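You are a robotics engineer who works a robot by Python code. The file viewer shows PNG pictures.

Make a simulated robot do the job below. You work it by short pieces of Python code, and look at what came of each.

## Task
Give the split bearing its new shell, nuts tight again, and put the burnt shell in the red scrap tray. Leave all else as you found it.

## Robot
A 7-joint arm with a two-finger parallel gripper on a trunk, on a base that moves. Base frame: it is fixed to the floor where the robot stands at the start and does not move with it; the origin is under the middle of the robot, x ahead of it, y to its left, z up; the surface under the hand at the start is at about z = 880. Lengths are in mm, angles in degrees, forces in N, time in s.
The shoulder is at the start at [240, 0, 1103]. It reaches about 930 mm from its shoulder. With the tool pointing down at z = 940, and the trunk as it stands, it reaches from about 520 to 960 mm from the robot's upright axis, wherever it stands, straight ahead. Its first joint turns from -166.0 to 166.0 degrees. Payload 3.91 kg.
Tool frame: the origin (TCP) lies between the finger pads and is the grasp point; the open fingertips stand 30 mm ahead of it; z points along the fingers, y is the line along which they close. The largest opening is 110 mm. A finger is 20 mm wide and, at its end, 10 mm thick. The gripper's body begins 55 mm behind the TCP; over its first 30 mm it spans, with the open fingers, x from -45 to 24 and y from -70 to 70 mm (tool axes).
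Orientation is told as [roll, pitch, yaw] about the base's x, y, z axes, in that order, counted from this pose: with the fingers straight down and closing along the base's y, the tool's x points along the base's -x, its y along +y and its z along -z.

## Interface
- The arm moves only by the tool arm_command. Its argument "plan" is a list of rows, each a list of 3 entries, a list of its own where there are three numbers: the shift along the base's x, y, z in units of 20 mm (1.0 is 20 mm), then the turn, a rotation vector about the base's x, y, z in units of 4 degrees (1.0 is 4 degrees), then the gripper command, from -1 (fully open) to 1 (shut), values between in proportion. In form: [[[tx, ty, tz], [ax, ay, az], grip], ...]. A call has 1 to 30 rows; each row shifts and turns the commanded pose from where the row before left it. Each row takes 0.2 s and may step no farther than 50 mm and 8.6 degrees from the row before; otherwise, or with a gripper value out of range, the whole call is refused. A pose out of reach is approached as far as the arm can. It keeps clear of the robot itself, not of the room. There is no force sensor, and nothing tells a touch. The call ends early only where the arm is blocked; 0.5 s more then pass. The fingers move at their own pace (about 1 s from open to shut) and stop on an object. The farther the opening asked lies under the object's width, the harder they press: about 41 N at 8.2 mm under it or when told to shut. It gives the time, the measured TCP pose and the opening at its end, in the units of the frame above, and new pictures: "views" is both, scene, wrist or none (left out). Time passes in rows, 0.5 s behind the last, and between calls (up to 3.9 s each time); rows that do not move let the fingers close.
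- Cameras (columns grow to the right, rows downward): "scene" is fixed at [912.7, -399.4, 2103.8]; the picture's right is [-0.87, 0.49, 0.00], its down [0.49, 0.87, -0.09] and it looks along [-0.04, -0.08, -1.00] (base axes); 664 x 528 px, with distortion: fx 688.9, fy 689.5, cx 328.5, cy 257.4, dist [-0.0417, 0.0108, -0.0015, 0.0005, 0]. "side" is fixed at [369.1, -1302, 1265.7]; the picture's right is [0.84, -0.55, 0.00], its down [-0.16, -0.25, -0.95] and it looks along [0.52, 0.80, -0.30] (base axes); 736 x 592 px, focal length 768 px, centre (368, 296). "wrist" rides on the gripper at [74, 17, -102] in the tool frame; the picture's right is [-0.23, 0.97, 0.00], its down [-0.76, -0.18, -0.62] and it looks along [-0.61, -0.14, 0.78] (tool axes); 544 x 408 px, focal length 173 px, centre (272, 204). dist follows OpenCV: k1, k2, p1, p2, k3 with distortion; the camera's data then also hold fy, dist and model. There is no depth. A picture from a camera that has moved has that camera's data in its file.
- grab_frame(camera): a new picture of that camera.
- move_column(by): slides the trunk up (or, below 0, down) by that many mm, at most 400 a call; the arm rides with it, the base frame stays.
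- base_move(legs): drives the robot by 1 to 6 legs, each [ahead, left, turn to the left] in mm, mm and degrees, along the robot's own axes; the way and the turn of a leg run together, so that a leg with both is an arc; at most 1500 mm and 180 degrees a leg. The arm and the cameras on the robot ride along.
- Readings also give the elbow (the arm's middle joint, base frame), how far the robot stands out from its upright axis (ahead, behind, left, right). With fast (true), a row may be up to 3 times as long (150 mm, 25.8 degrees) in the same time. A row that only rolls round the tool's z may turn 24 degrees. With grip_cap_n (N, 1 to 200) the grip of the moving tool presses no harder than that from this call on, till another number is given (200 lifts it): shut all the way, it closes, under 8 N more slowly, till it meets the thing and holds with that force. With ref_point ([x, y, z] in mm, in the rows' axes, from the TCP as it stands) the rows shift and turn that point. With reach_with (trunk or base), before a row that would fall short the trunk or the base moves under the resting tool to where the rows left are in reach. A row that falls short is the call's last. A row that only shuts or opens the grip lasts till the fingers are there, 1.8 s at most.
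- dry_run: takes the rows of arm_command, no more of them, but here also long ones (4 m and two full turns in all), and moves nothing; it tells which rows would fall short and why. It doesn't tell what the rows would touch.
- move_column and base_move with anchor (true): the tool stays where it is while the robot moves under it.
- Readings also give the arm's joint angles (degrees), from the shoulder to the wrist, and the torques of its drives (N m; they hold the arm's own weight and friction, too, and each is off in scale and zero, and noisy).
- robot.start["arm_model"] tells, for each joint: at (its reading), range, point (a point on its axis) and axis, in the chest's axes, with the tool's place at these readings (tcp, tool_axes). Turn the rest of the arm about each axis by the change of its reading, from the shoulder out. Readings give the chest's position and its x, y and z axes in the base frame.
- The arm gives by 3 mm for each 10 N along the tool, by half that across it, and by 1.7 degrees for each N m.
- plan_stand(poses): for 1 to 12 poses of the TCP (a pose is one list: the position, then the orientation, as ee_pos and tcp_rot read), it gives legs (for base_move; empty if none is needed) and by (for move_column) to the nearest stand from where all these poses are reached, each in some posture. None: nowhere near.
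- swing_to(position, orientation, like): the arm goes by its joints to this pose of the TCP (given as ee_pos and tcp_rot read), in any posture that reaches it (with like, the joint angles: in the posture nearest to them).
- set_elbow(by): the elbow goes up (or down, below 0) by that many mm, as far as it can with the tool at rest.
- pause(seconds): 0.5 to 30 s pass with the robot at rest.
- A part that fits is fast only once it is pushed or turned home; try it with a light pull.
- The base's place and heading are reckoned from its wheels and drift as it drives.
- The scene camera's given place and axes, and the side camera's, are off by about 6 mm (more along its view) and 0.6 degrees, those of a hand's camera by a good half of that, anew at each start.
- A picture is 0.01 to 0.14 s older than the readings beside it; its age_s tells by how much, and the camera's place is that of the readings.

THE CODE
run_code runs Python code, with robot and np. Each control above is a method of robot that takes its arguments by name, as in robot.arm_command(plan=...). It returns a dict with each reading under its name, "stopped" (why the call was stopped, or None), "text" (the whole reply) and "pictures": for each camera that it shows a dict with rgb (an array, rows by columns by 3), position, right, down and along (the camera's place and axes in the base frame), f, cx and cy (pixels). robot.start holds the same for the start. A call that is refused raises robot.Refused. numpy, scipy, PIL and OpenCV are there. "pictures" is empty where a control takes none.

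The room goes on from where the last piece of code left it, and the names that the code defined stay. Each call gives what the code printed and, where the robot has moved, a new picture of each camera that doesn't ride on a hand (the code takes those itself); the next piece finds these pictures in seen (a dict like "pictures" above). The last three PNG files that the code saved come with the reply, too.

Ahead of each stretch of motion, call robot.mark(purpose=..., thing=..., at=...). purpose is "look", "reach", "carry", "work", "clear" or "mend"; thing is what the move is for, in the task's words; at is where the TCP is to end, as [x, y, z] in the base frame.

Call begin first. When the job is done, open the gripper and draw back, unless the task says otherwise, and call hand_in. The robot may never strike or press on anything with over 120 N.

Request:
begin()

```text
The code runs in /workdir/runs/start0.
time: 0.0
ee_pos: [618.8, 173.4, 1123.2]
tcp_rot: [0.0, 0.0, 0.0]
opening: 110.1
joint angles: [-79.4, 99.4, 61.9, 109.6, 70.5, 112.5, 143.6]
joint torques: [0.84, 11.04, -7.11, -5.35, -0.09, -0.02, -0.02]
elbow: [337.6, 342.1, 1179.4]
trunk travel left (down, up): [-618.0, 64.0]
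robot x, y, heading: [1.6, 1.2, 0.0]
stands out: [670.0, 340.0, 408.0, 340.0]
chest position: [138.8, -1.3, 1103.2]
chest axes: [[1.0, 0.0, 0.0], [0.0, 1.0, 0.0], [0.0, 0.0, 1.0]]
at 0 s; pictures: scene, side
```

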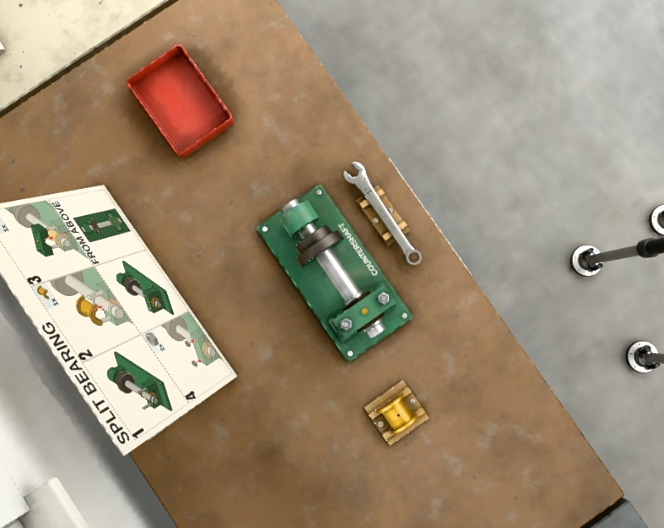

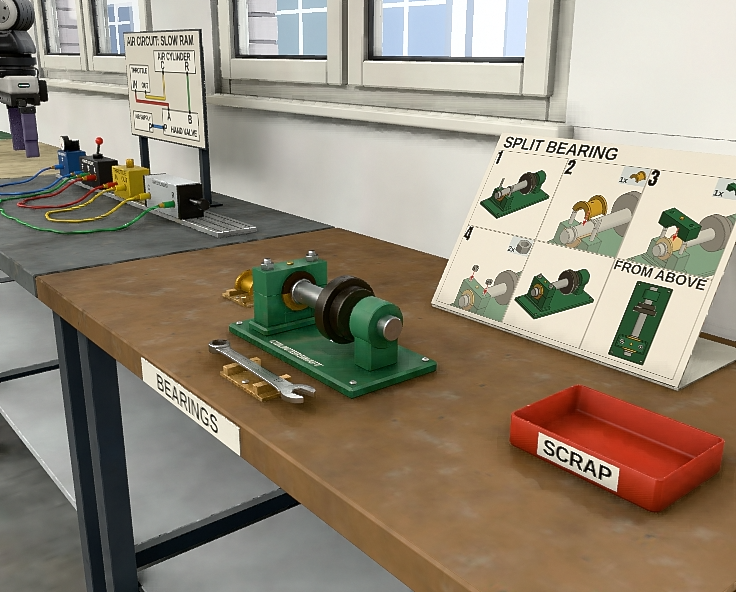

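```python
from PIL import Image
import cv2, json
print(robot.start.keys())
print(robot.start['text'])
print(robot.start['arm_model'])
P=robot.start['pictures']
for k,v in P.items():
    print(k,{a:b for a,b in v.items() if a!='rgb'})
def crop(img,box,s,name):
    im=Image.fromarray(img).crop(box); im=im.resize((int(im.width*s),int(im.height*s)),Image.BICUBIC); im.save(name)
crop(P['side']['rgb'],(420,120,736,400),4,'a.png')
crop(P['side']['rgb'],(190,230,450,420),5,'b.png')
crop(P['scene']['rgb'],(240,140,460,460),4,'c.png')
```

```text
dict_keys(['stopped', 'text', 'time', 'ee_pos', 'tcp_rot', 'opening', 'joint angles', 'joint torques', 'elbow', 'trunk travel left (down, up)', 'robot x, y, heading', 'stands out', 'chest position', 'chest axes', 'pictures', 'arm_model'])
time: 0.0
ee_pos: [618.8, 173.4, 1123.2]
tcp_rot: [0.0, 0.0, 0.0]
opening: 110.1
joint angles: [-79.4, 99.4, 61.9, 109.6, 70.5, 112.5, 143.6]
joint torques: [0.84, 11.04, -7.11, -5.35, -0.09, -0.02, -0.02]
elbow: [337.6, 342.1, 1179.4]
trunk travel left (down, up): [-618.0, 64.0]
robot x, y, heading: [1.6, 1.2, 0.0]
stands out: [670.0, 340.0, 408.0, 340.0]
chest position: [138.8, -1.3, 1103.2]
chest axes: [[1.0, 0.0, 0.0], [0.0, 1.0, 0.0], [0.0, 0.0, 1.0]]
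{'at': [-79.38, 99.38, 61.89, 109.55, 70.45, 112.55, 143.56], 'range': [[-164.0, 164.0], [-66.0, 124.0], [-147.0, 147.0], [2.0, 147.0], [-164.0, 164.0], [-115.0, 115.0], [-172.0, 172.0]], 'point': [[100.0, 0.0, 100.0], [100.0, 0.0, 0.0], [119.6, 104.7, 17.6], [195.5, 340.7, 75.1], [297.2, 306.9, 130.2], [479.0, 172.6, 224.1], [479.1, 172.6, 154.1]], 'axis': [[0.0, 0.0, -1.0], [0.9829, -0.1843, 0.0], [0.1818, 0.9697, 0.163], [0.4896, 0.0545, -0.8702], [0.7427, -0.5488, 0.3835], [0.5942, 0.8043, 0.0002], [0.0002, 0.0001, -1.0]], 'slides': [False, False, False, False, False, False, False], 'tcp': [479.1, 172.6, 19.1], 'tool_axes': [[-1.0, 0.0004, -0.0002], [0.0004, 1.0, 0.0001], [0.0002, 0.0001, -1.0]]}
scene {'position': array([ 912.7, -399.4, 2103.8]), 'right': array([-0.8727,  0.4883,  0.    ]), 'down': array([ 0.4864,  0.8694, -0.0869]), 'along': array([-0.0424, -0.0758, -0.9962]), 'f': 688.9, 'cx': 328.5, 'cy': 257.4, 'fy': 689.5, 'dist': array([-0.0417,  0.0108, -0.0015,  0.0005,  0.    ]), 'model': 'radial', 'age_s': 0.044}
wrist {'position': array([ 545.9,  189.8, 1224.6]), 'right': array([2.282e-01, 9.736e-01, 3.000e-04]), 'down': array([ 0.7611, -0.1786,  0.6235]), 'along': array([ 0.6071, -0.1421, -0.7818]), 'f': 172.8, 'cx': 272.0, 'cy': 204.0, 'age_s': 0.031}
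side {'position': array([  369.1, -1302. ,  1265.7]), 'right': array([ 0.8367, -0.5476,  0.    ]), 'down': array([-0.1646, -0.2515, -0.9537]), 'along': array([ 0.5223,  0.798 , -0.3006]), 'f': 767.7, 'cx': 368.0, 'cy': 296.0, 'age_s': 0.035}
at 0 s; pictures: a.png, b.png, c.png
```

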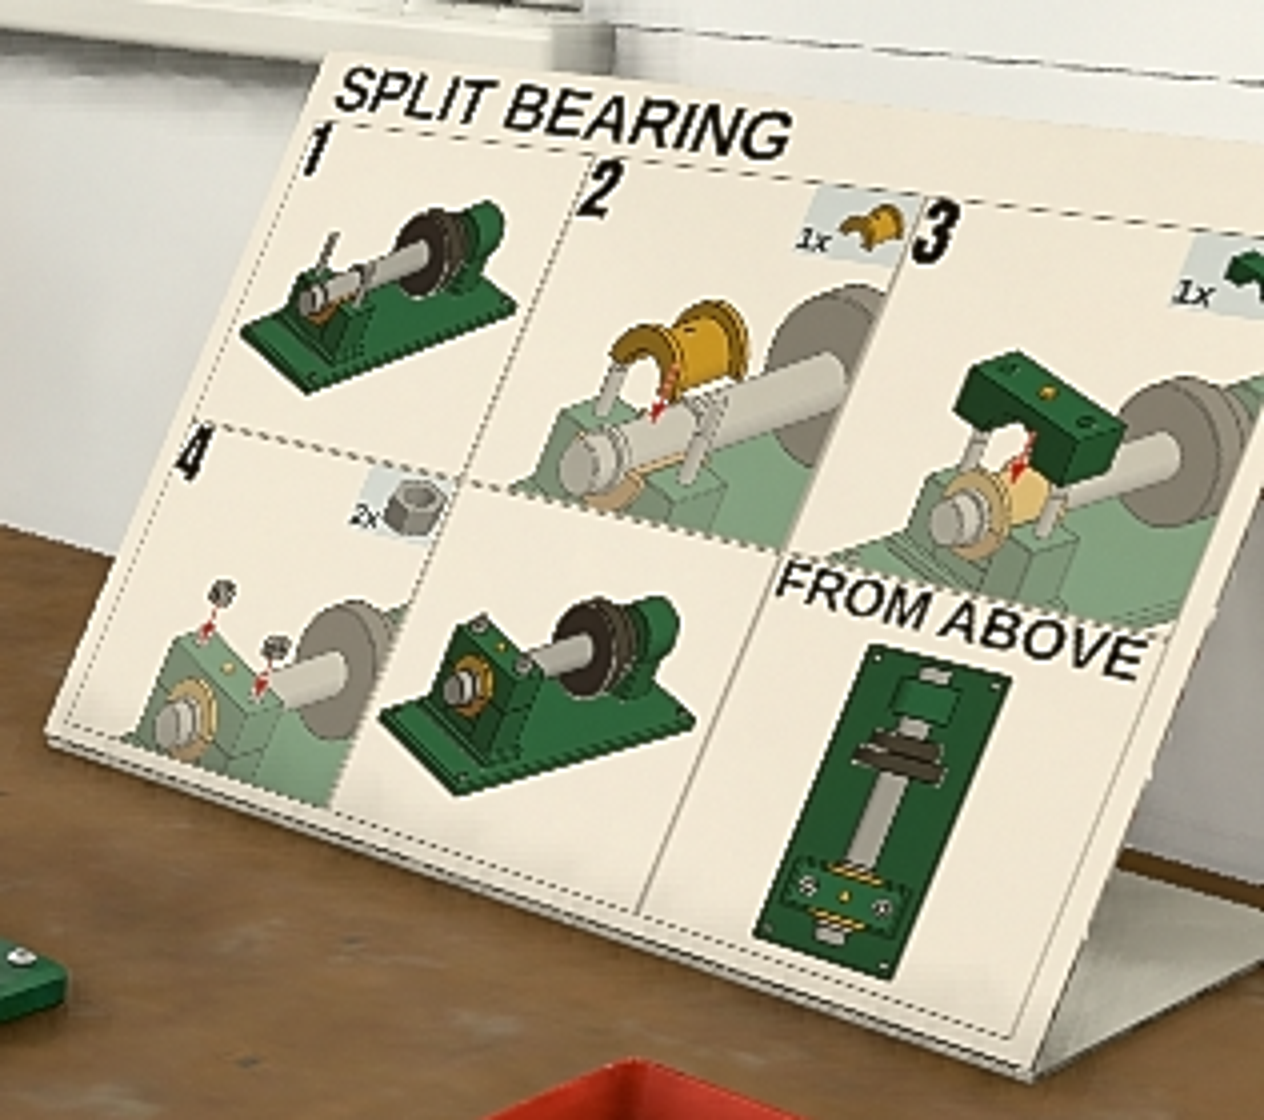

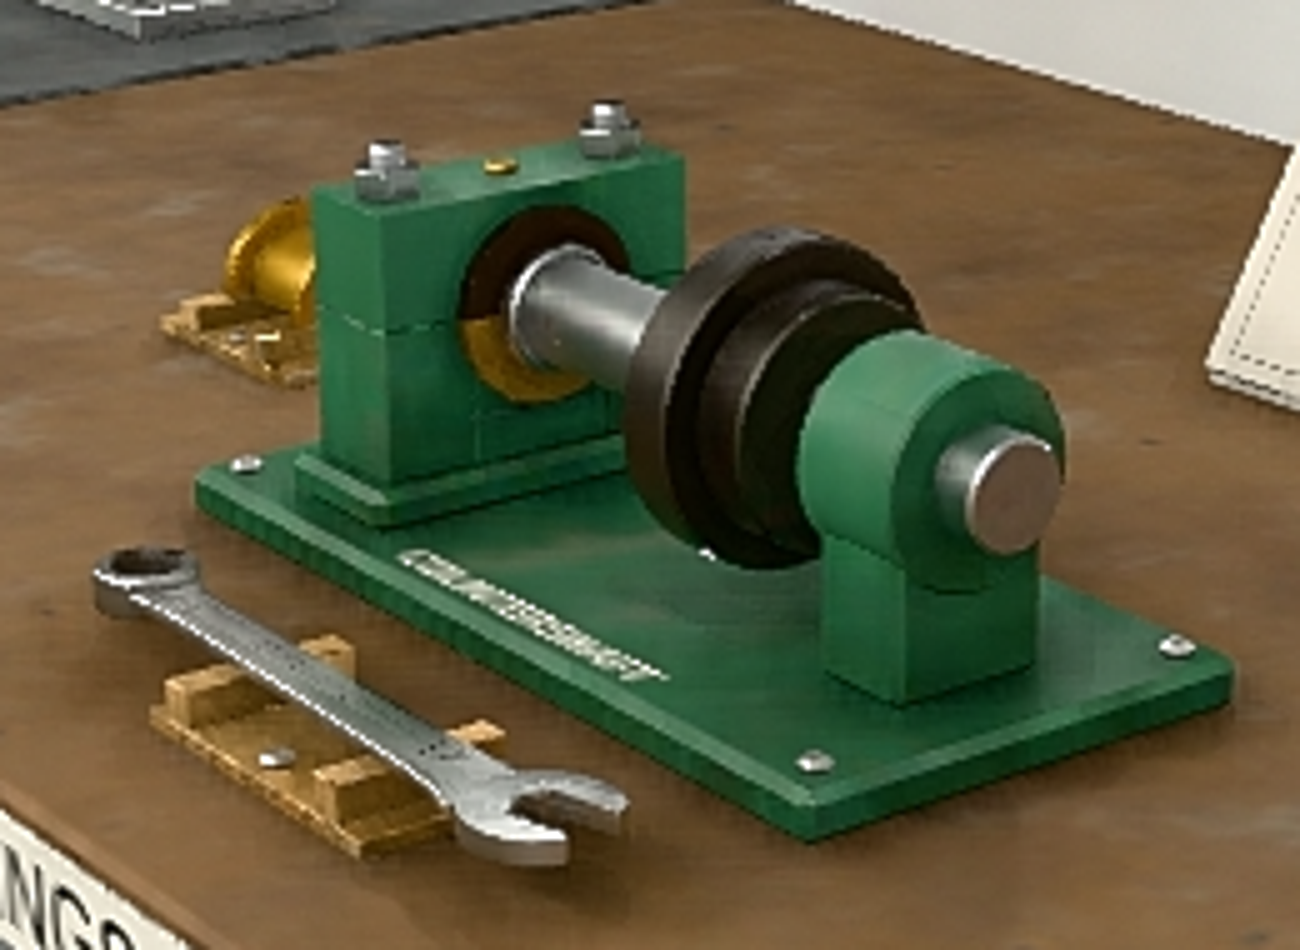

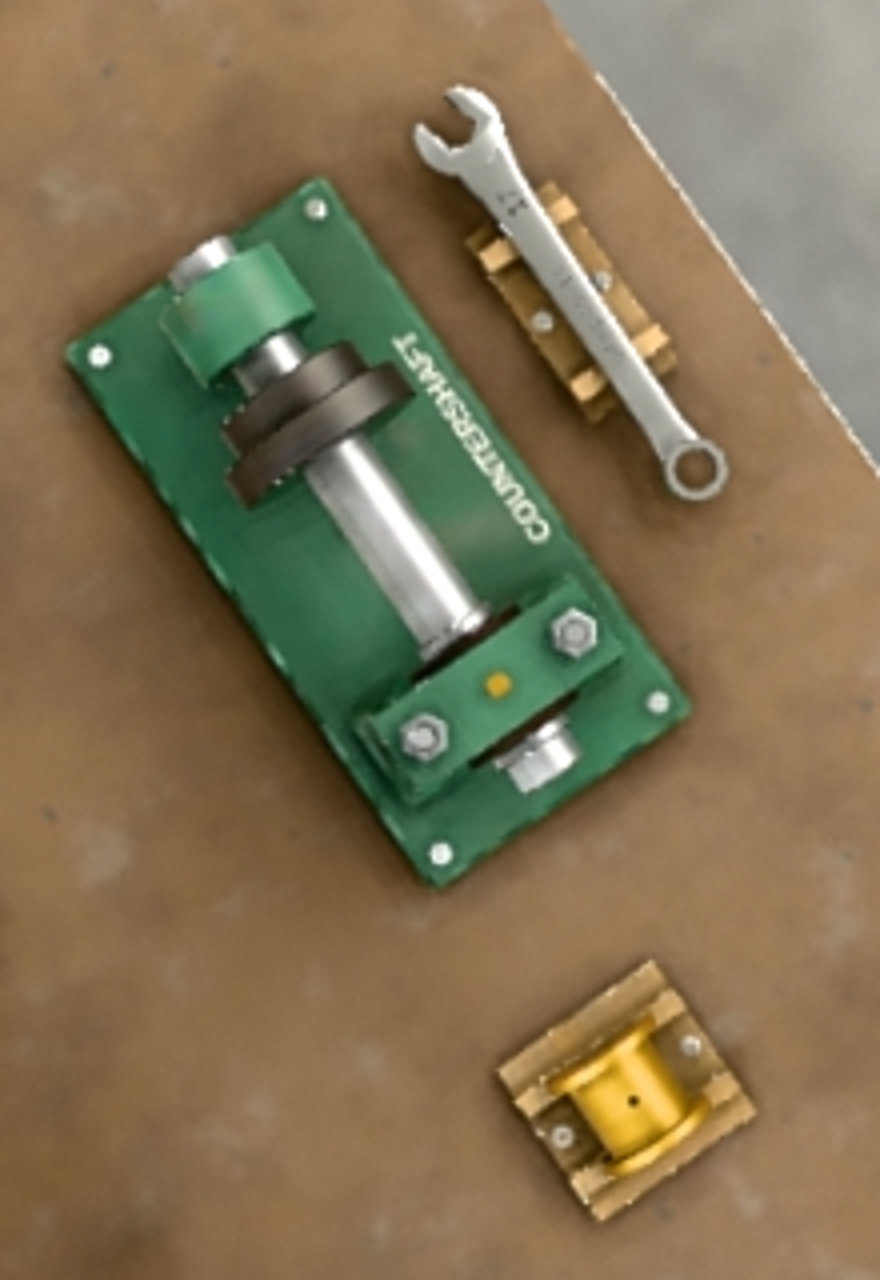

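```python
def grab(cam,n=1):
    fr=[robot.grab_frame(camera=cam)['pictures'][cam] for i in range(n)]
    d=dict(fr[-1]); d['rgb']=np.clip(np.mean([f['rgb'].astype(float) for f in fr],0)+.5,0,255).astype(np.uint8); return d
def Kd(c):
    K=np.array([[c['f'],0,c['cx']],[0,c.get('fy',c['f']),c['cy']],[0,0,1.]]); return K,np.array(c.get('dist',np.zeros(5)),float)
def Rc(c):
    R=np.array([c['right'],c['down'],c['along']],float); u,s,vt=np.linalg.svd(R); return u@vt
def ray(c,uv):
    K,d=Kd(c); p=cv2.undistortPoints(np.array([[uv]],float),K,d)[0,0]
    v=Rc(c).T@np.array([p[0],p[1],1]); return np.array(c['position'],float),v/np.linalg.norm(v)
def onz(c,uv,z):
    o,v=ray(c,uv); return o+v*(z-o[2])/v[2]
def proj(c,X):
    K,d=Kd(c); X=np.atleast_2d(X).astype(float); Y=(X-c['position'])@Rc(c).T
    return cv2.projectPoints(Y,np.zeros(3),np.zeros(3),K,d)[0][:,0].squeeze()
def tri(*obs):
    A=np.zeros((3,3));b=np.zeros(3);rs=[]
    for c,uv in obs:
        o,v=ray(c,uv);M=np.eye(3)-np.outer(v,v);A+=M;b+=M@o;rs.append((o,M))
    X=np.linalg.solve(A,b); return X.round(1),[round(float(np.linalg.norm(M@(X-o))),1) for o,M in rs]
from PIL import ImageDraw
def zoom(img,box,s,name,pts=None,grid=10,lines=None):
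    if isinstance(img,dict): img=img['rgb']
    im=Image.fromarray(img).crop(box); im=im.resize((int(im.width*s),int(im.height*s)),Image.BICUBIC)
    d=ImageDraw.Draw(im)
    f=lambda u,v:((u-box[0]+.5)*s,(v-box[1]+.5)*s)
    if grid:
        for u in range(-(-box[0]//grid)*grid,box[2],grid):
            x,_=f(u,0); d.line([(x,0),(x,8)],fill=(255,255,0)); d.text((x+2,8),str(u),fill=(255,255,0))
        for v in range(-(-box[1]//grid)*grid,box[3],grid):
            _,y=f(0,v); d.line([(0,y),(8,y)],fill=(255,255,0)); d.text((10,y-5),str(v),fill=(255,255,0))
    if pts is not None:
        for p in np.atleast_2d(pts):
            x,y=f(*p); d.line([(x-4,y),(x+4,y)],fill=(255,0,0)); d.line([(x,y-4),(x,y+4)],fill=(255,0,0))
    if lines is not None:
        for L in lines:
            d.line([f(*p) for p in L],fill=(255,0,255))
    im.save(name)
S0=grab('scene',8); D0=grab('side',8); W0=grab('wrist',2)
r=robot.grab_frame(camera='wrist'); print(r['text'])
zoom(S0,(320,270,420,370),11,'a.png'); zoom(D0,(220,240,340,345),10,'b.png'); zoom(W0,(0,0,544,408),2,'c.png',grid=50)
```

```text
taken
at 0 s; pictures: a.png, b.png, c.png
```

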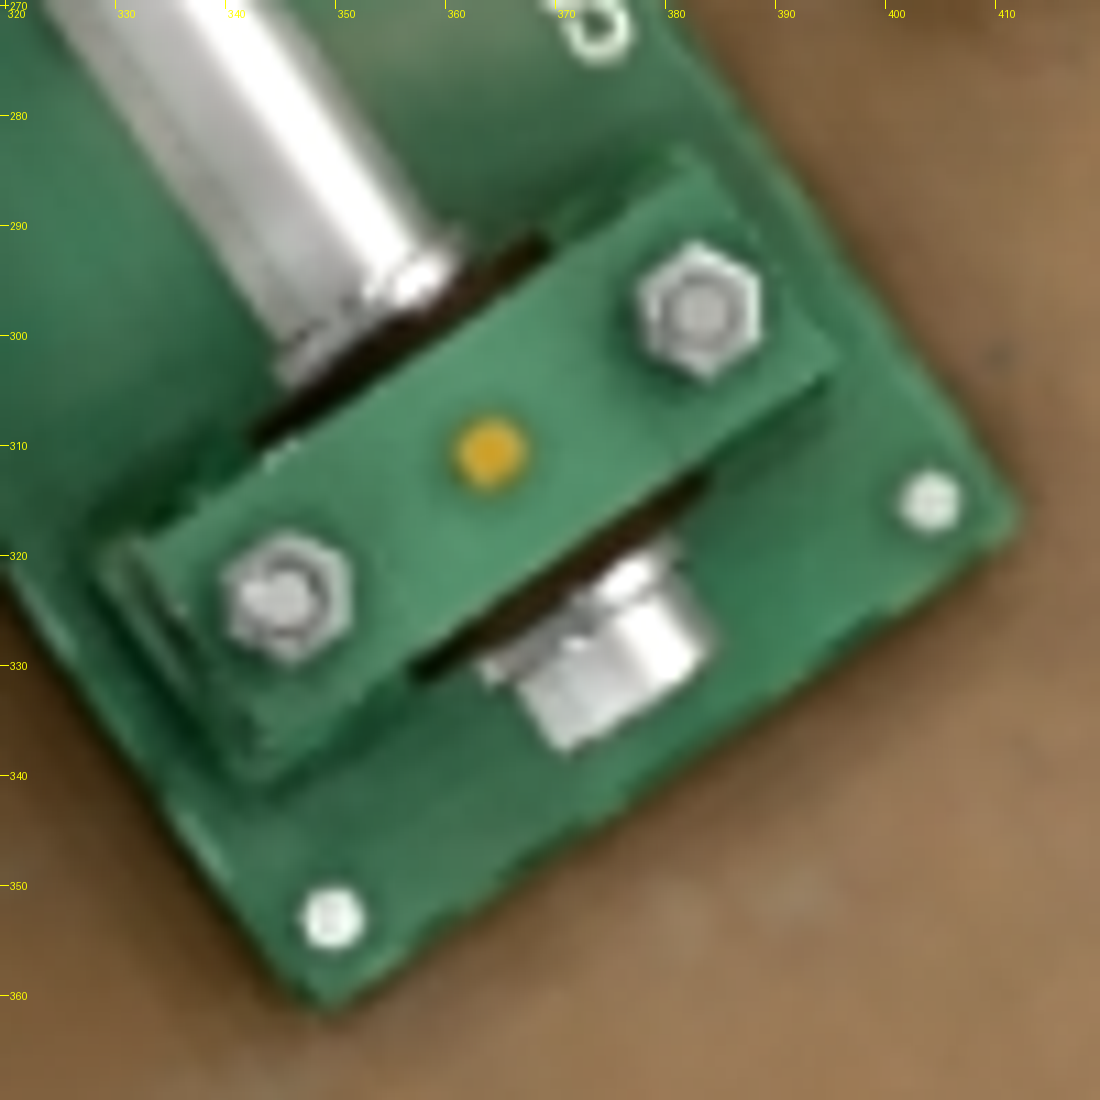

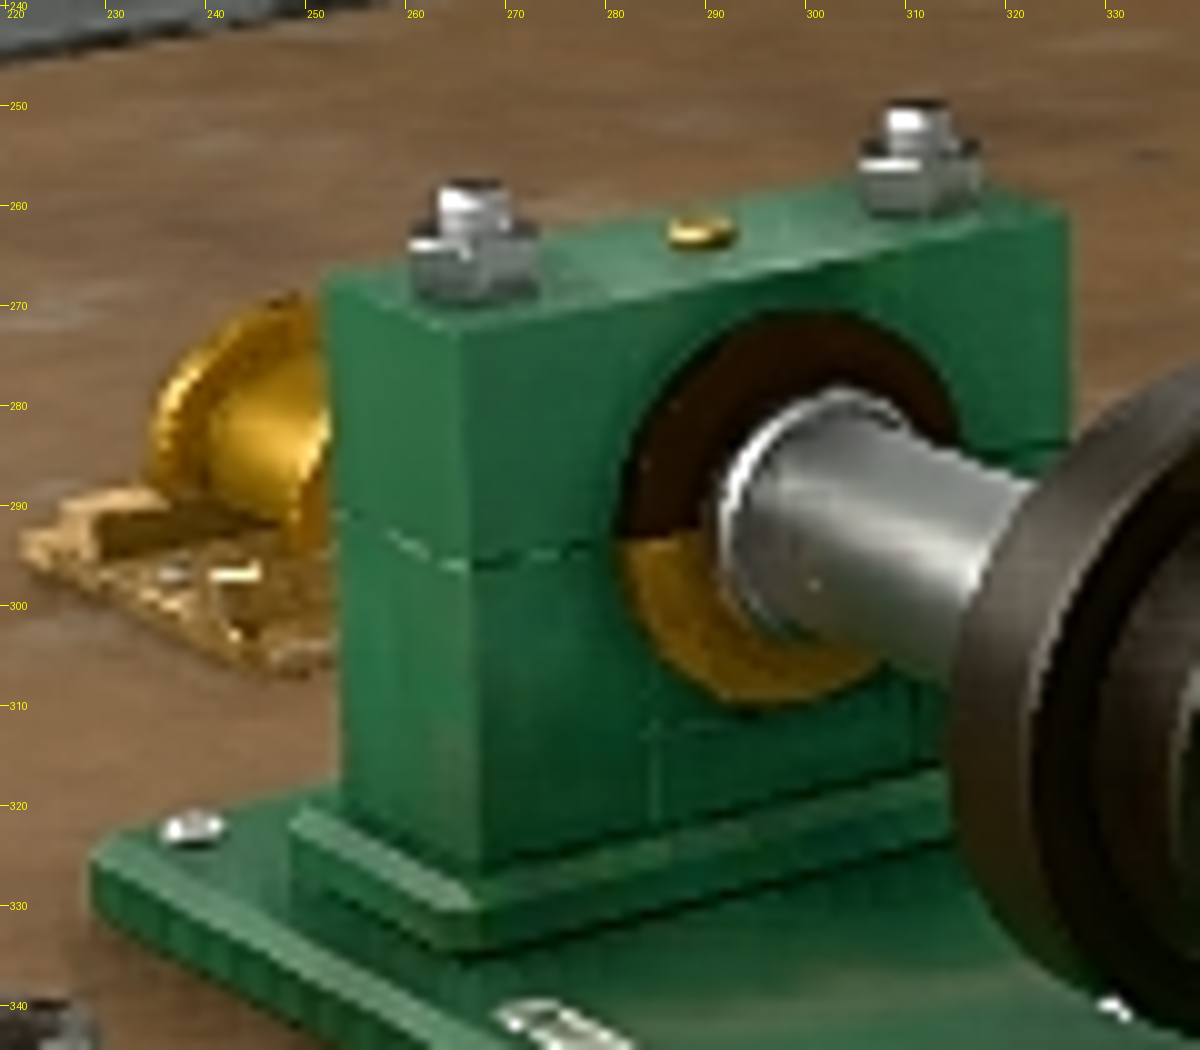

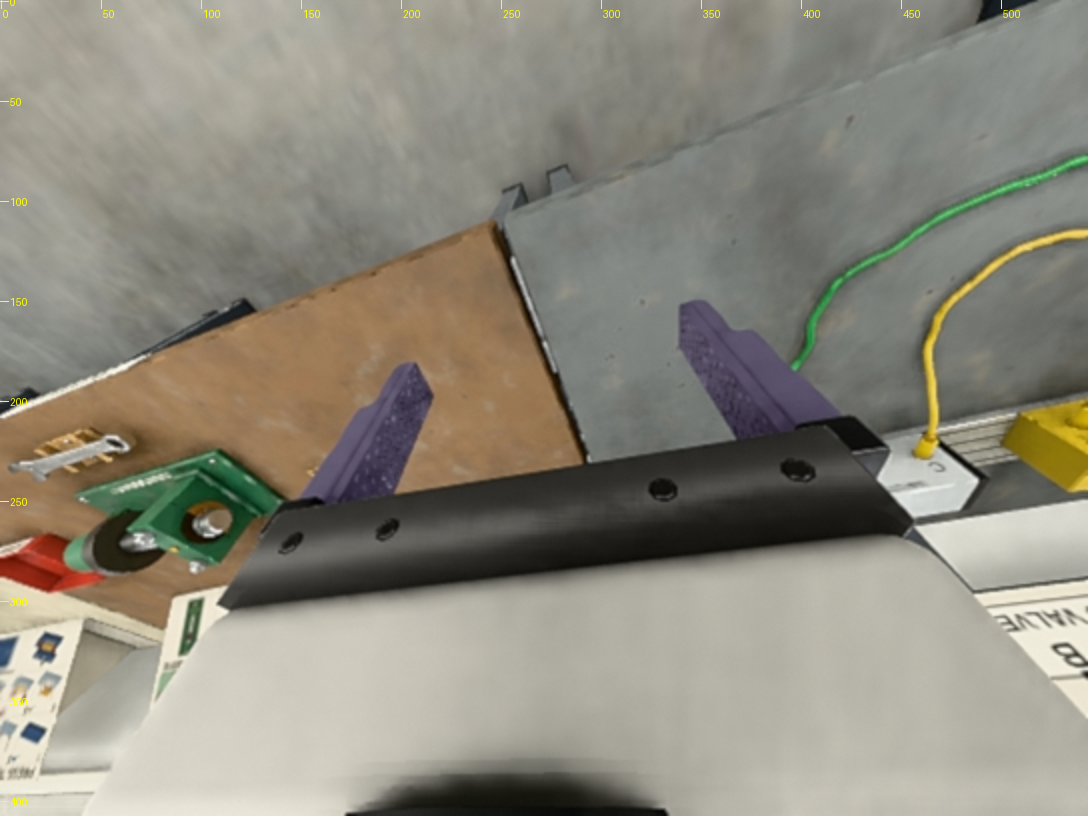

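```python
zoom(S0,(330,150,440,280),9,'a.png'); zoom(D0,(200,325,330,415),10,'b.png'); zoom(S0,(355,370,440,455),11,'c.png')
pts={'studA':((383.3,297.7),(266.7,258.0)),'studB':((345.2,324),(311.2,250.0)),'oil':((364,310.7),(289.5,262.0)),'scr1':((404,315),(238.6,322)),
'capFL':((382,284),(265.5,272.3)),'capNL':((395.5,302),(252,266.8)),'capFR':((331.5,319),(326.5,260.5))}
for k,(a,b) in pts.items(): print(k,tri((S0,a),(D0,b)))
```

```text
studA (array([ 814.7, -381.1,  999.9]), [6.7, 6.7])
studB (array([ 888.4, -373.9,  999.9]), [7.0, 7.0])
oil (array([ 851.2, -377.7,  988.4]), [6.9, 6.9])
scr1 (array([ 788.9, -335.6,  898.9]), [7.5, 7.5])
capFL (array([ 803.6, -400.9,  986. ]), [7.6, 7.6])
capNL (array([ 799.6, -365.2,  986. ]), [6.8, 6.8])
capFR (array([ 903.4, -391.3,  986.2]), [7.2, 7.2])
at 0 s; pictures: a.png, b.png, c.png
```

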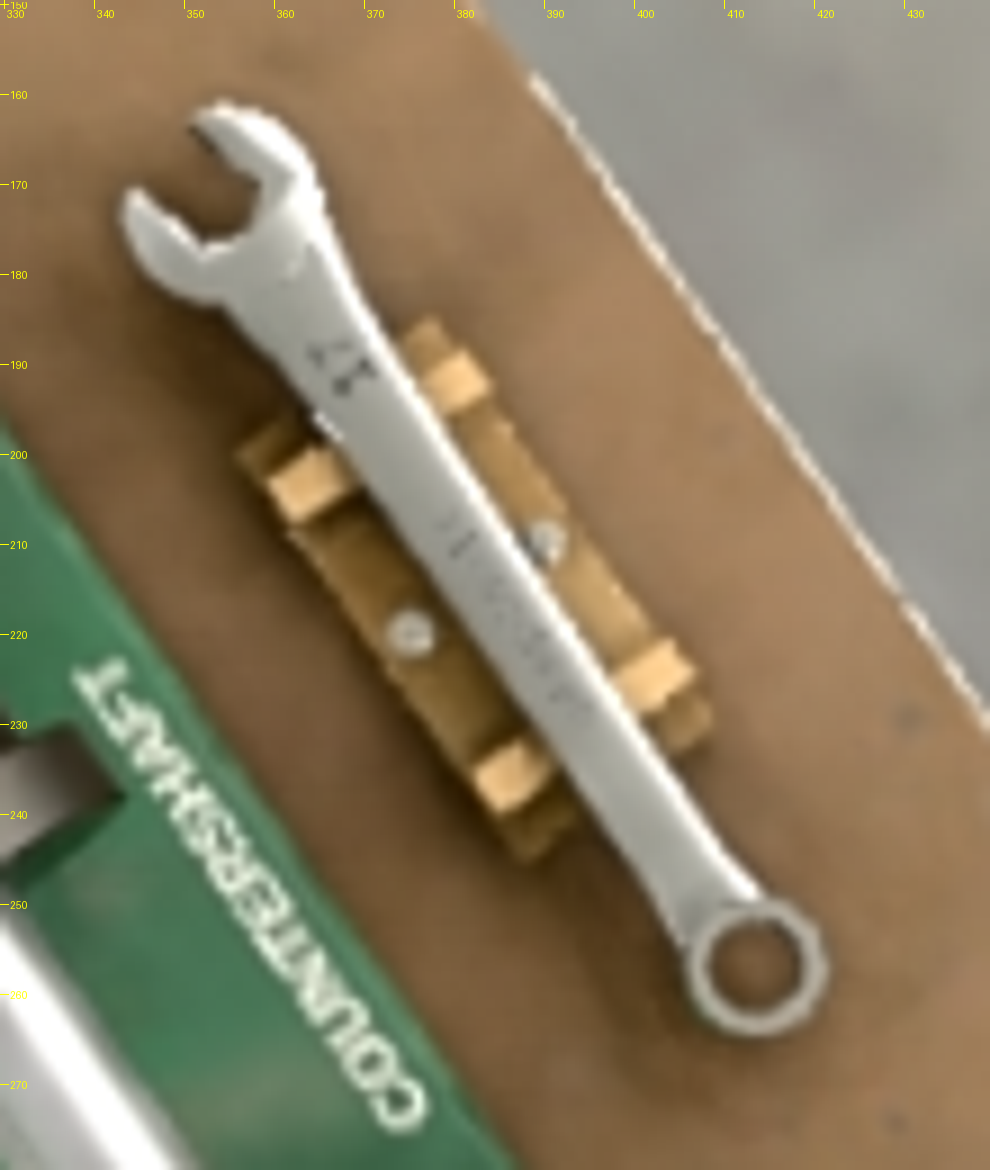

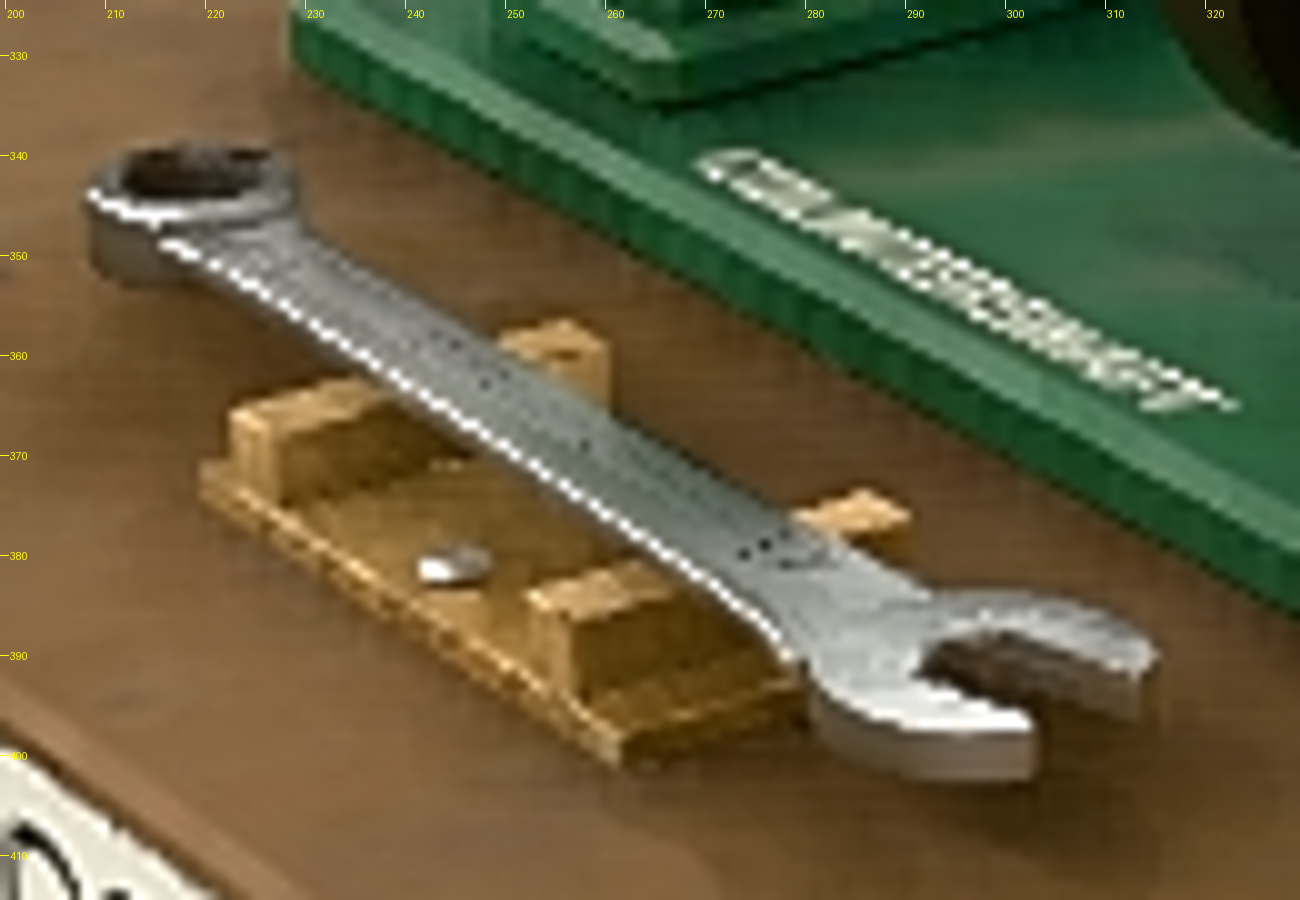

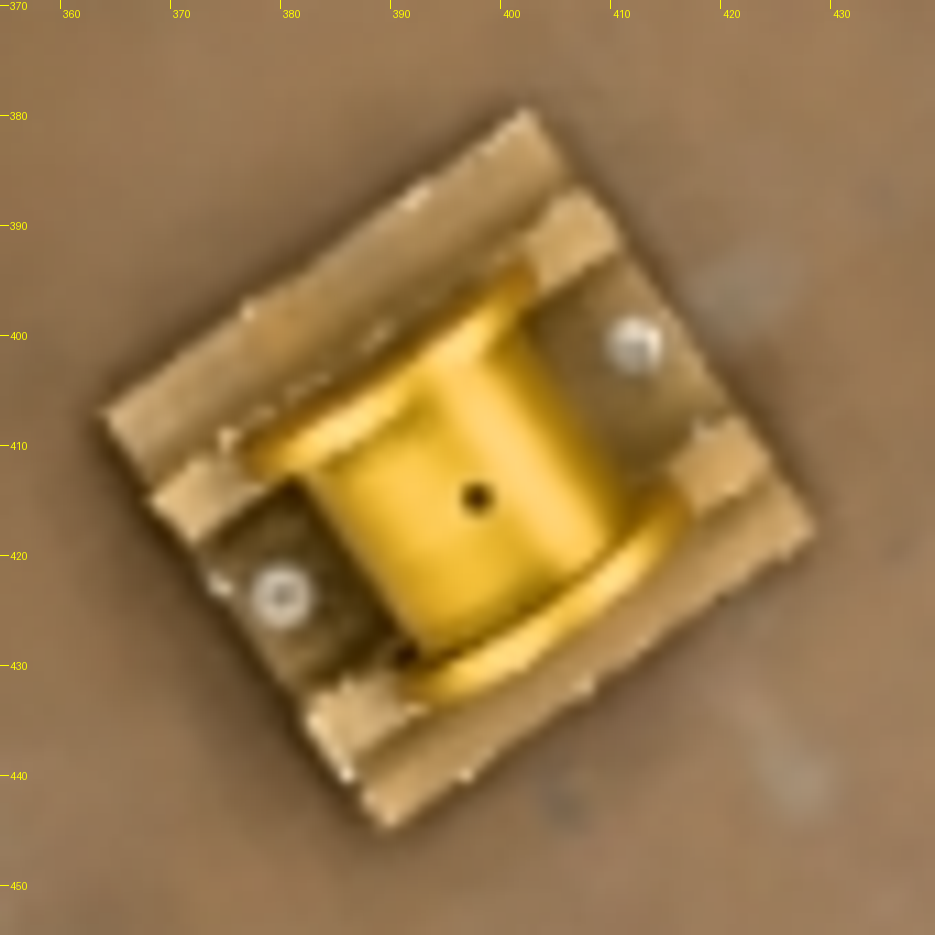

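```python
np.set_printoptions(precision=2,suppress=True,linewidth=160)
for k,(uv,z) in {'ring':((413.6,256.8),902),'jaw':((351,170),902),'restscrew1':((375,220),887),'restscrew2':((390,209.7),887),'shell':((397.9,414.7),915),
 'tray1':((180,44),915),'tray2':((234,120),915),'tray3':((182,157),915),'tray4':((127,81),915),'edge1':((389,158),880),'edge2':((624,497),880),'sign1':((236,377),880),'sign2':((105,186),880),
 'studA':((383.3,297.7),1000),'studB':((345.2,324),1000),'pulley':((317,248),995),'p1':((404,315),895),'p2':((349.7,353),895),'p3':((264.6,228.7),895),'p4':((318.8,191.8),895)}.items():
    print(k,onz(S0,uv,z))
from scipy.spatial.transform import Rotation as Rot
AM=robot.start['arm_model']
def fk(q,chest=None):
    T=np.eye(4)
    for i in range(7):
        a=np.array(AM['axis'][i]);a/=np.linalg.norm(a);p=np.array(AM['point'][i]);R=Rot.from_rotvec(a*np.radians(q[i]-AM['at'][i])).as_matrix()
        M=np.eye(4);M[:3,:3]=R;M[:3,3]=p-R@p;T=T@M
    E=np.eye(4);E[:3,:3]=np.array(AM['tool_axes']).T;E[:3,3]=AM['tcp'];T=T@E
    if chest is not None:T[:3,3]+=chest
    return T
print(robot.plan_stand(poses=[[735,-480,920,0,0,-84],[815,-381,1017,0,0,0],[888,-374,1017,0,0,0],[870,-205,925,0,0,96],[985,-750,950,0,0,96]])['text'])
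zoom(W0,(130,130,450,300),4,'a.png',grid=20); zoom(D0,(0,0,100,180),6,'b.png')
```

```text
ring [ 730.91 -418.96  902.  ]
jaw [ 750.97 -606.88  902.  ]
restscrew1 [ 755.98 -509.87  887.  ]
restscrew2 [ 723.48 -512.9   887.  ]
shell [ 890.22 -197.51  915.  ]
tray1 [ 907.2  -953.68  915.  ]
tray2 [ 888.99 -783.72  915.  ]
tray3 [1000.58 -770.17  915.  ]
tray4 [1021.73 -940.12  915.  ]
edge1 [ 677.26 -596.34  880.  ]
edge2 [614.78 128.1  880.  ]
sign1 [1105.98 -387.66  880.  ]
sign2 [1150.21 -802.69  880.  ]
studA [ 820.75 -384.09 1000.  ]
studB [ 894.51 -377.35 1000.  ]
pulley [ 874.28 -506.18  995.  ]
p1 [ 795.31 -338.62  895.  ]
p2 [ 910.59 -327.54  895.  ]
p3 [ 935.01 -590.98  895.  ]
p4 [ 819.22 -601.79  895.  ]
legs: [[225.0, -525.0, 0.0]]
by: 0.0
at 0 s; pictures: scene, side, a.png, b.png
```

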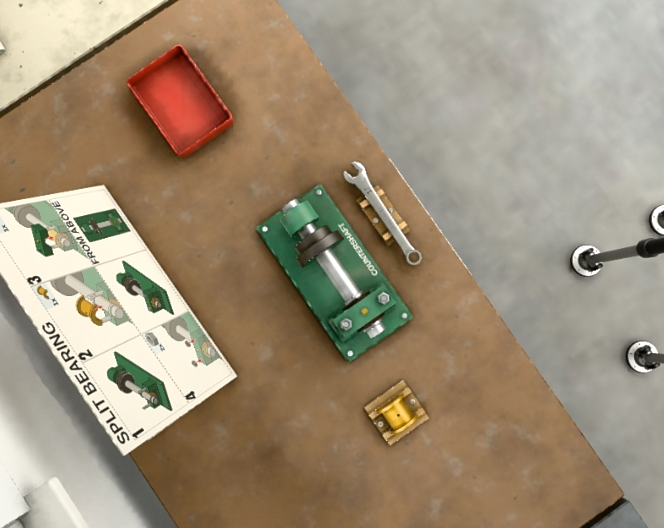

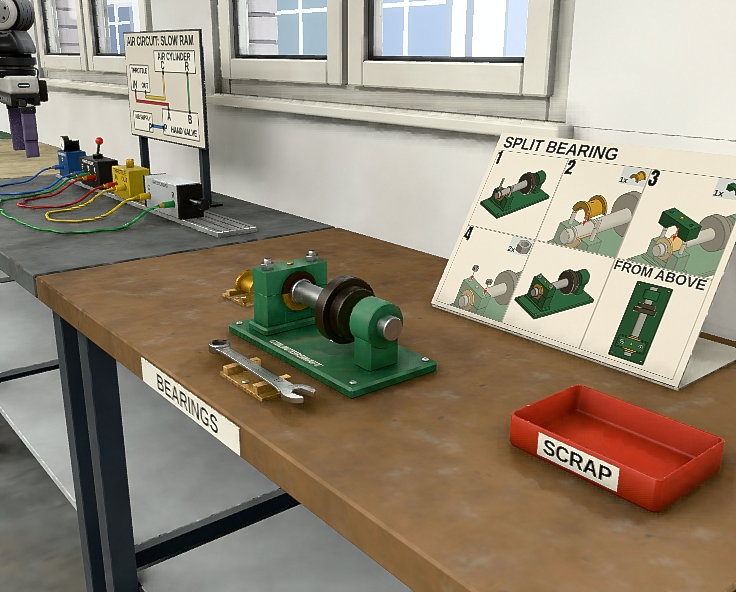

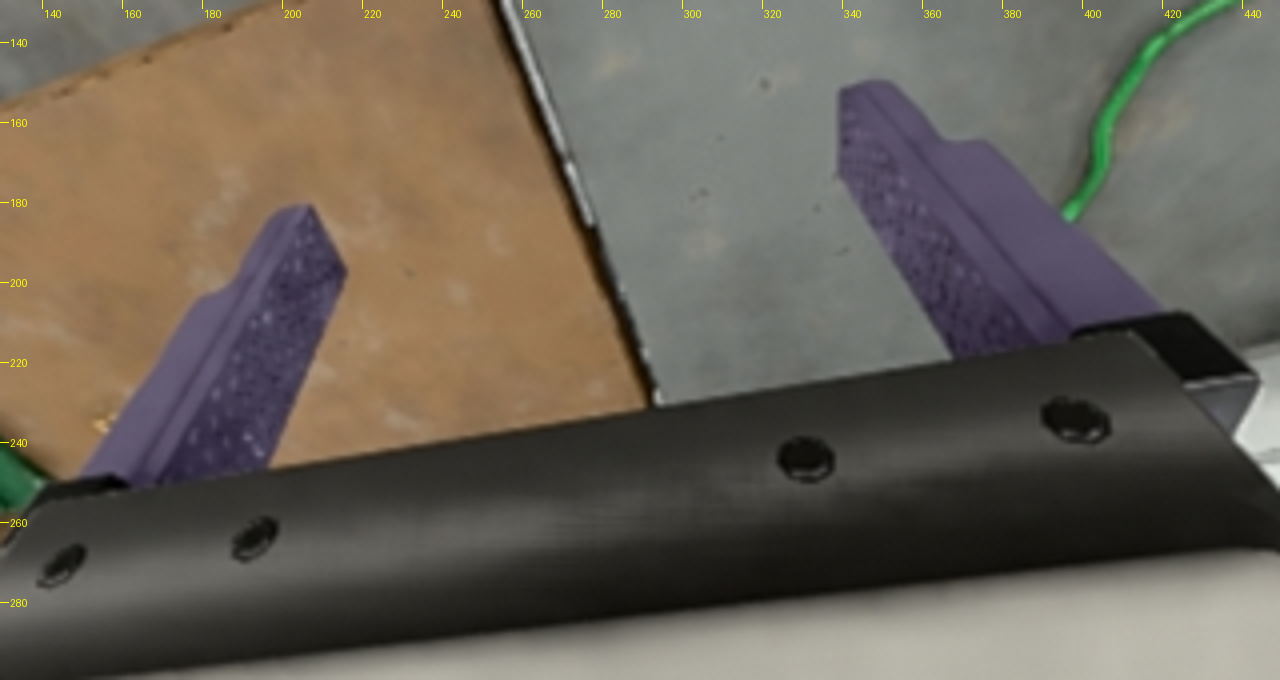

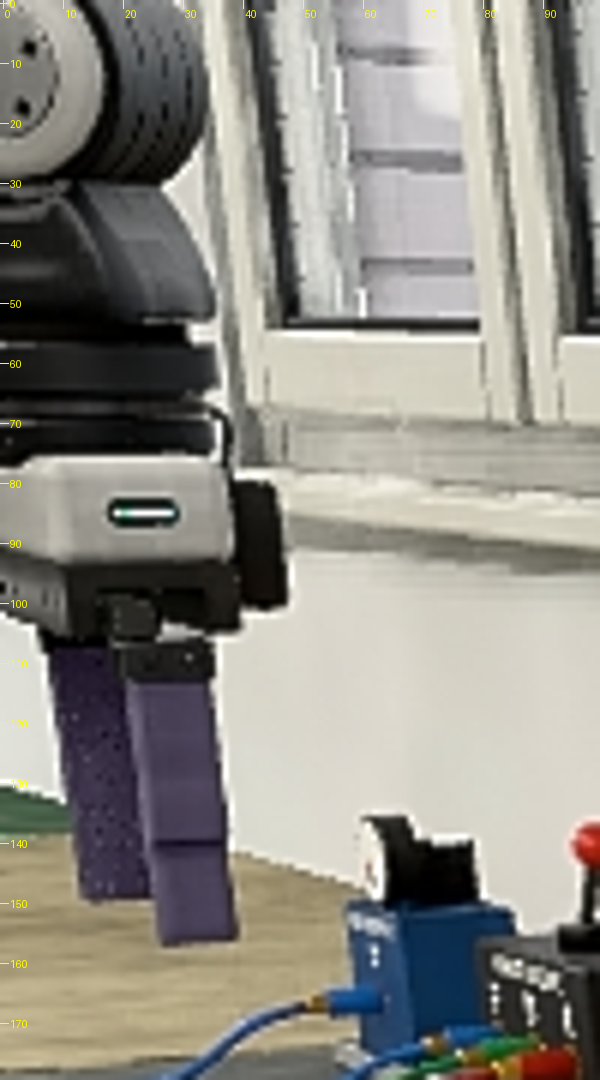

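```python
off=np.array([180,-520,0.])
def dry(seq,p0,y0):
    rows=[];p=np.array(p0,float);y=y0
    for q,yy in seq:
        q=np.array(q,float)
        n=max(1,int(np.ceil(abs(yy-y)/150)))
        for i in range(n): rows.append([list((q-p)/20/n),[0,0,(yy-y)/4/n],0])
        p=q;y=yy
    return robot.dry_run(plan=rows)
p0=np.array(robot.start['ee_pos'])
st=lambda x,y,z:np.array([x,y,z])-off
print(dry([(st(740,-511,1000),275),(st(740,-511,918),275),(st(740,-511,1050),275),(st(730,-400,1015),190),(st(810,-470,1015),265),(st(888,-285,1015),90)],p0,0)['text'])
print(dry([(st(740,-511,1000),-85),(st(740,-511,918),-85)],p0,0)['text'])
print(dry([(st(818,-382,1017),0),(st(818,-382,1017),300),(st(892,-375,1017),300),(st(892,-375,1017),0),(st(950,-850,950),95)],p0,0)['text'])
```

```text
every row is in reach
would fall short: row 1, 2 (row 1: joint 6, 7 at its end (1 is at the shoulder); short by 84.0 mm and 34.0 degrees; another posture of the arm reaches the last pose; with reach_with the robot looks for a place from which the rows are in reach)
every row is in reach
at 0 s; pictures: scene, side
```

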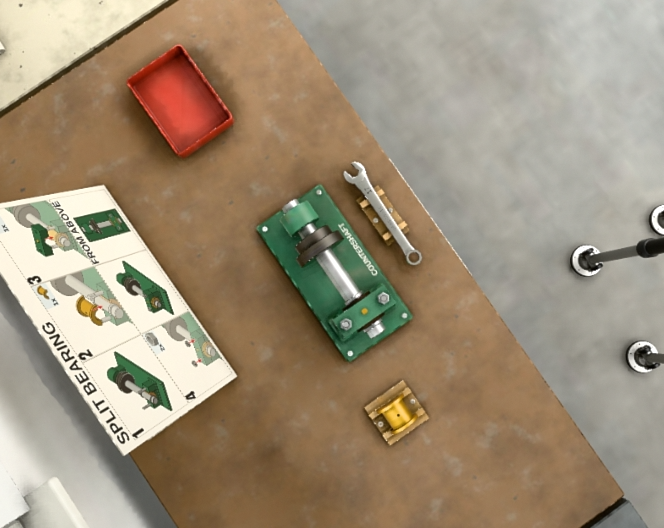

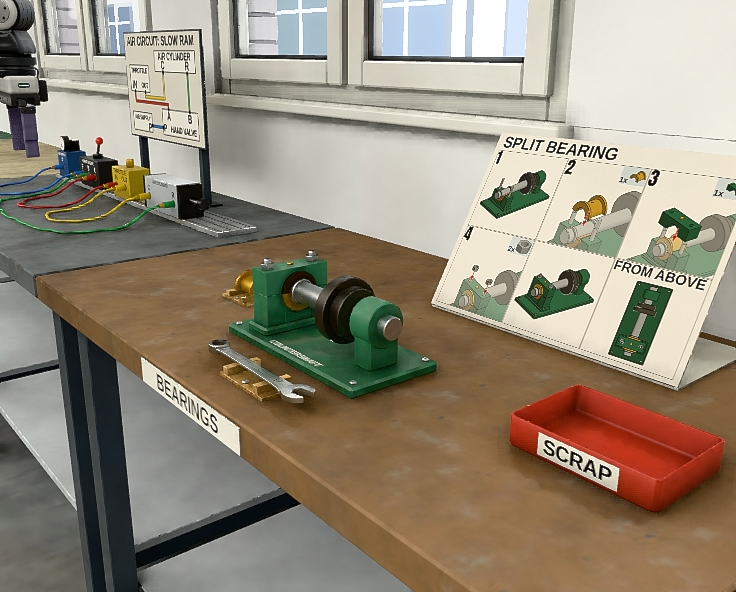

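```python
robot.mark(purpose='reach',thing='spanner',at=[740,-511,918])
r=robot.base_move(legs=[[180,-520,0]]); print(r['text'])
S1=grab('scene',6); D1=grab('side',6); W1=grab('wrist',6); R1=r
zoom(W1,(0,0,544,408),2.4,'c.png',grid=50)
```

```text
time: 4.3
ee_pos: [799.5, -349.3, 1121.6]
tcp_rot: [0.1, 0.0, -0.3]
opening: 110.1
joint angles: [-79.4, 99.4, 61.9, 109.6, 70.5, 112.6, 143.6]
joint torques: [0.3, 11.66, -7.37, -5.52, -0.11, -0.05, -0.02]
elbow: [518.0, -182.1, 1179.8]
trunk travel left (down, up): [-618.0, 64.0]
robot x, y, heading: [179.5, -518.6, 0.1]
stands out: [670.0, 340.0, 408.0, 340.0]
chest position: [321.3, -519.8, 1103.1]
chest axes: [[1.0, -0.0035, 0.0002], [0.0035, 1.0, 0.0007], [-0.0002, -0.0007, 1.0]]
at 4 s; pictures: scene, side, c.png
```

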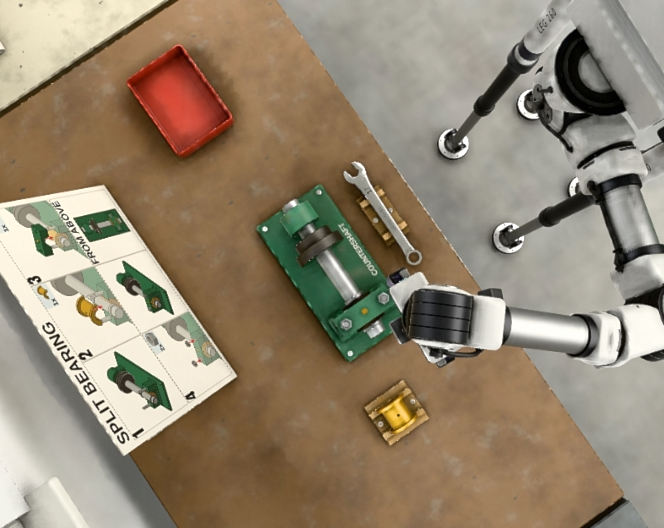

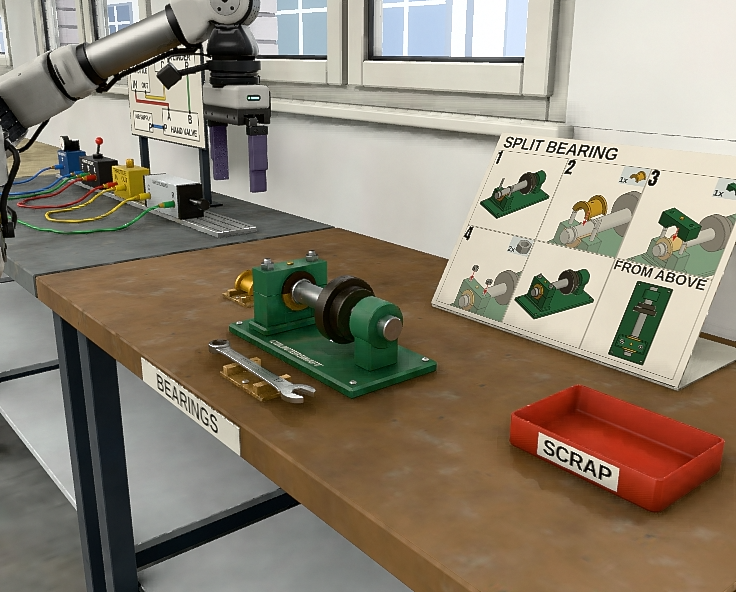

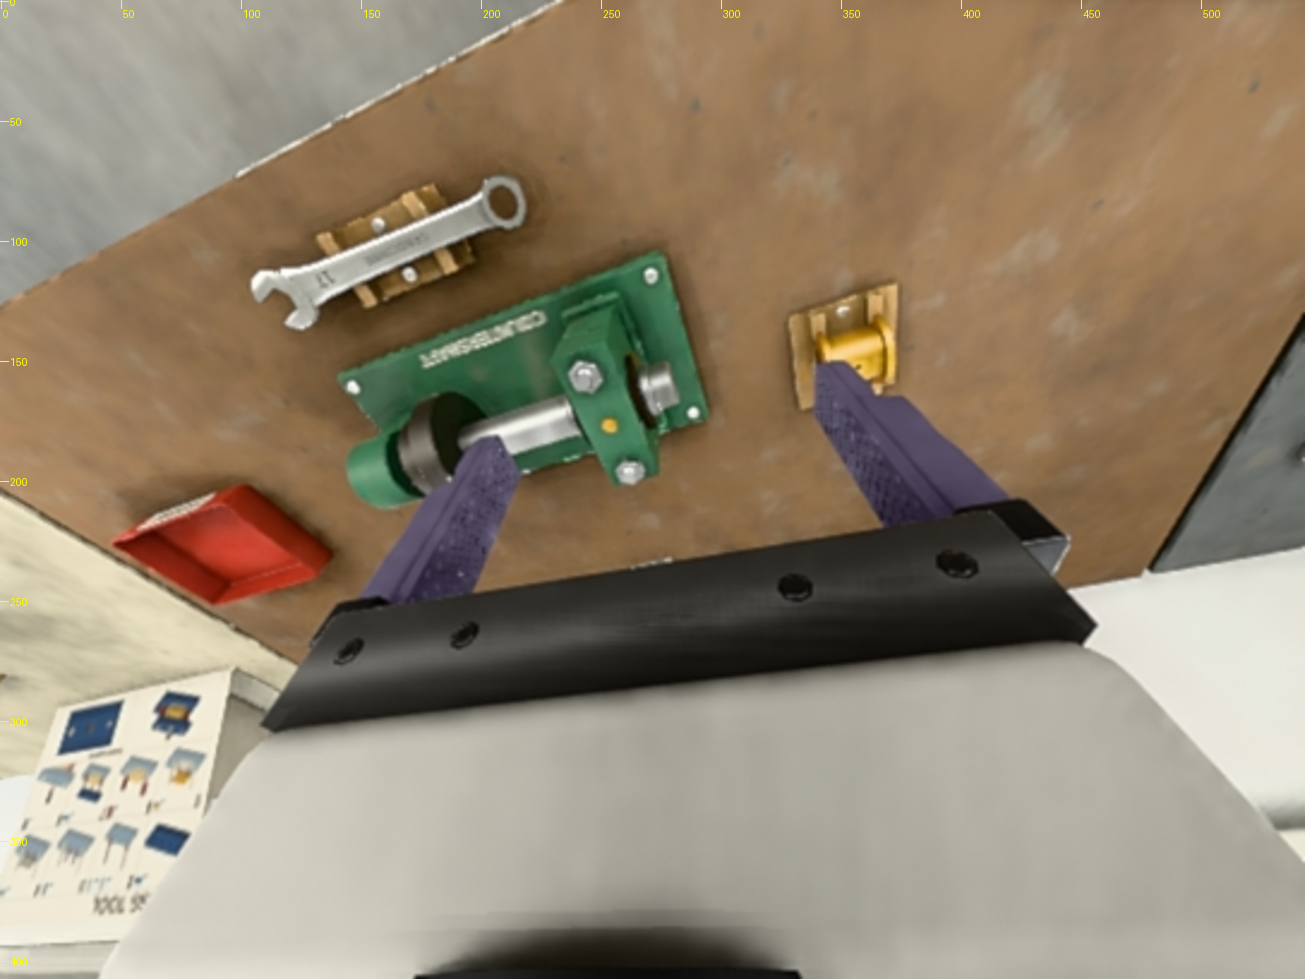

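```python
for k,v in R1.items():
    if k not in('pictures','text'): print(k,v)
def Rtool(rpy): return Rot.from_euler('xyz',rpy,degrees=True).as_matrix()@np.diag([-1.,1,-1])
for W,r in ((W0,robot.start),(W1,R1)):
    R=Rtool(r['tcp_rot']); print(R.T@(W['position']-r['ee_pos']), (Rc(W)@R).round(4).tolist(), W['position'])
zoom(W1,(95,60,305,220),6,'a.png'); zoom(D1,(150,50,290,200),7,'b.png'); zoom(W1,(180,105,400,230),6,'c.png')
```

```text
stopped None
time 4.3
ee_pos [799.5, -349.3, 1121.6]
tcp_rot [0.1, 0.0, -0.3]
opening 110.1
joint angles [-79.4, 99.4, 61.9, 109.6, 70.5, 112.6, 143.6]
joint torques [0.3, 11.66, -7.37, -5.52, -0.11, -0.05, -0.02]
elbow [518.0, -182.1, 1179.8]
trunk travel left (down, up) [-618.0, 64.0]
robot x, y, heading [179.5, -518.6, 0.1]
stands out [670.0, 340.0, 408.0, 340.0]
chest position [321.3, -519.8, 1103.1]
chest axes [[1.0, -0.0035, 0.0002], [0.0035, 1.0, 0.0007], [-0.0002, -0.0007, 1.0]]
[  72.9   16.4 -101.4] [[-0.2282, 0.9736, -0.0003], [-0.7611, -0.1786, -0.6235], [-0.6071, -0.1421, 0.7818]] [ 545.9  189.8 1224.6]
[  73.7    18.49 -101.77] [[-0.2254, 0.9743, 0.0019], [-0.7622, -0.1752, -0.6232], [-0.6068, -0.1419, 0.7821]] [ 725.9 -330.6 1223.4]
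at 4 s; pictures: a.png, b.png, c.png
```

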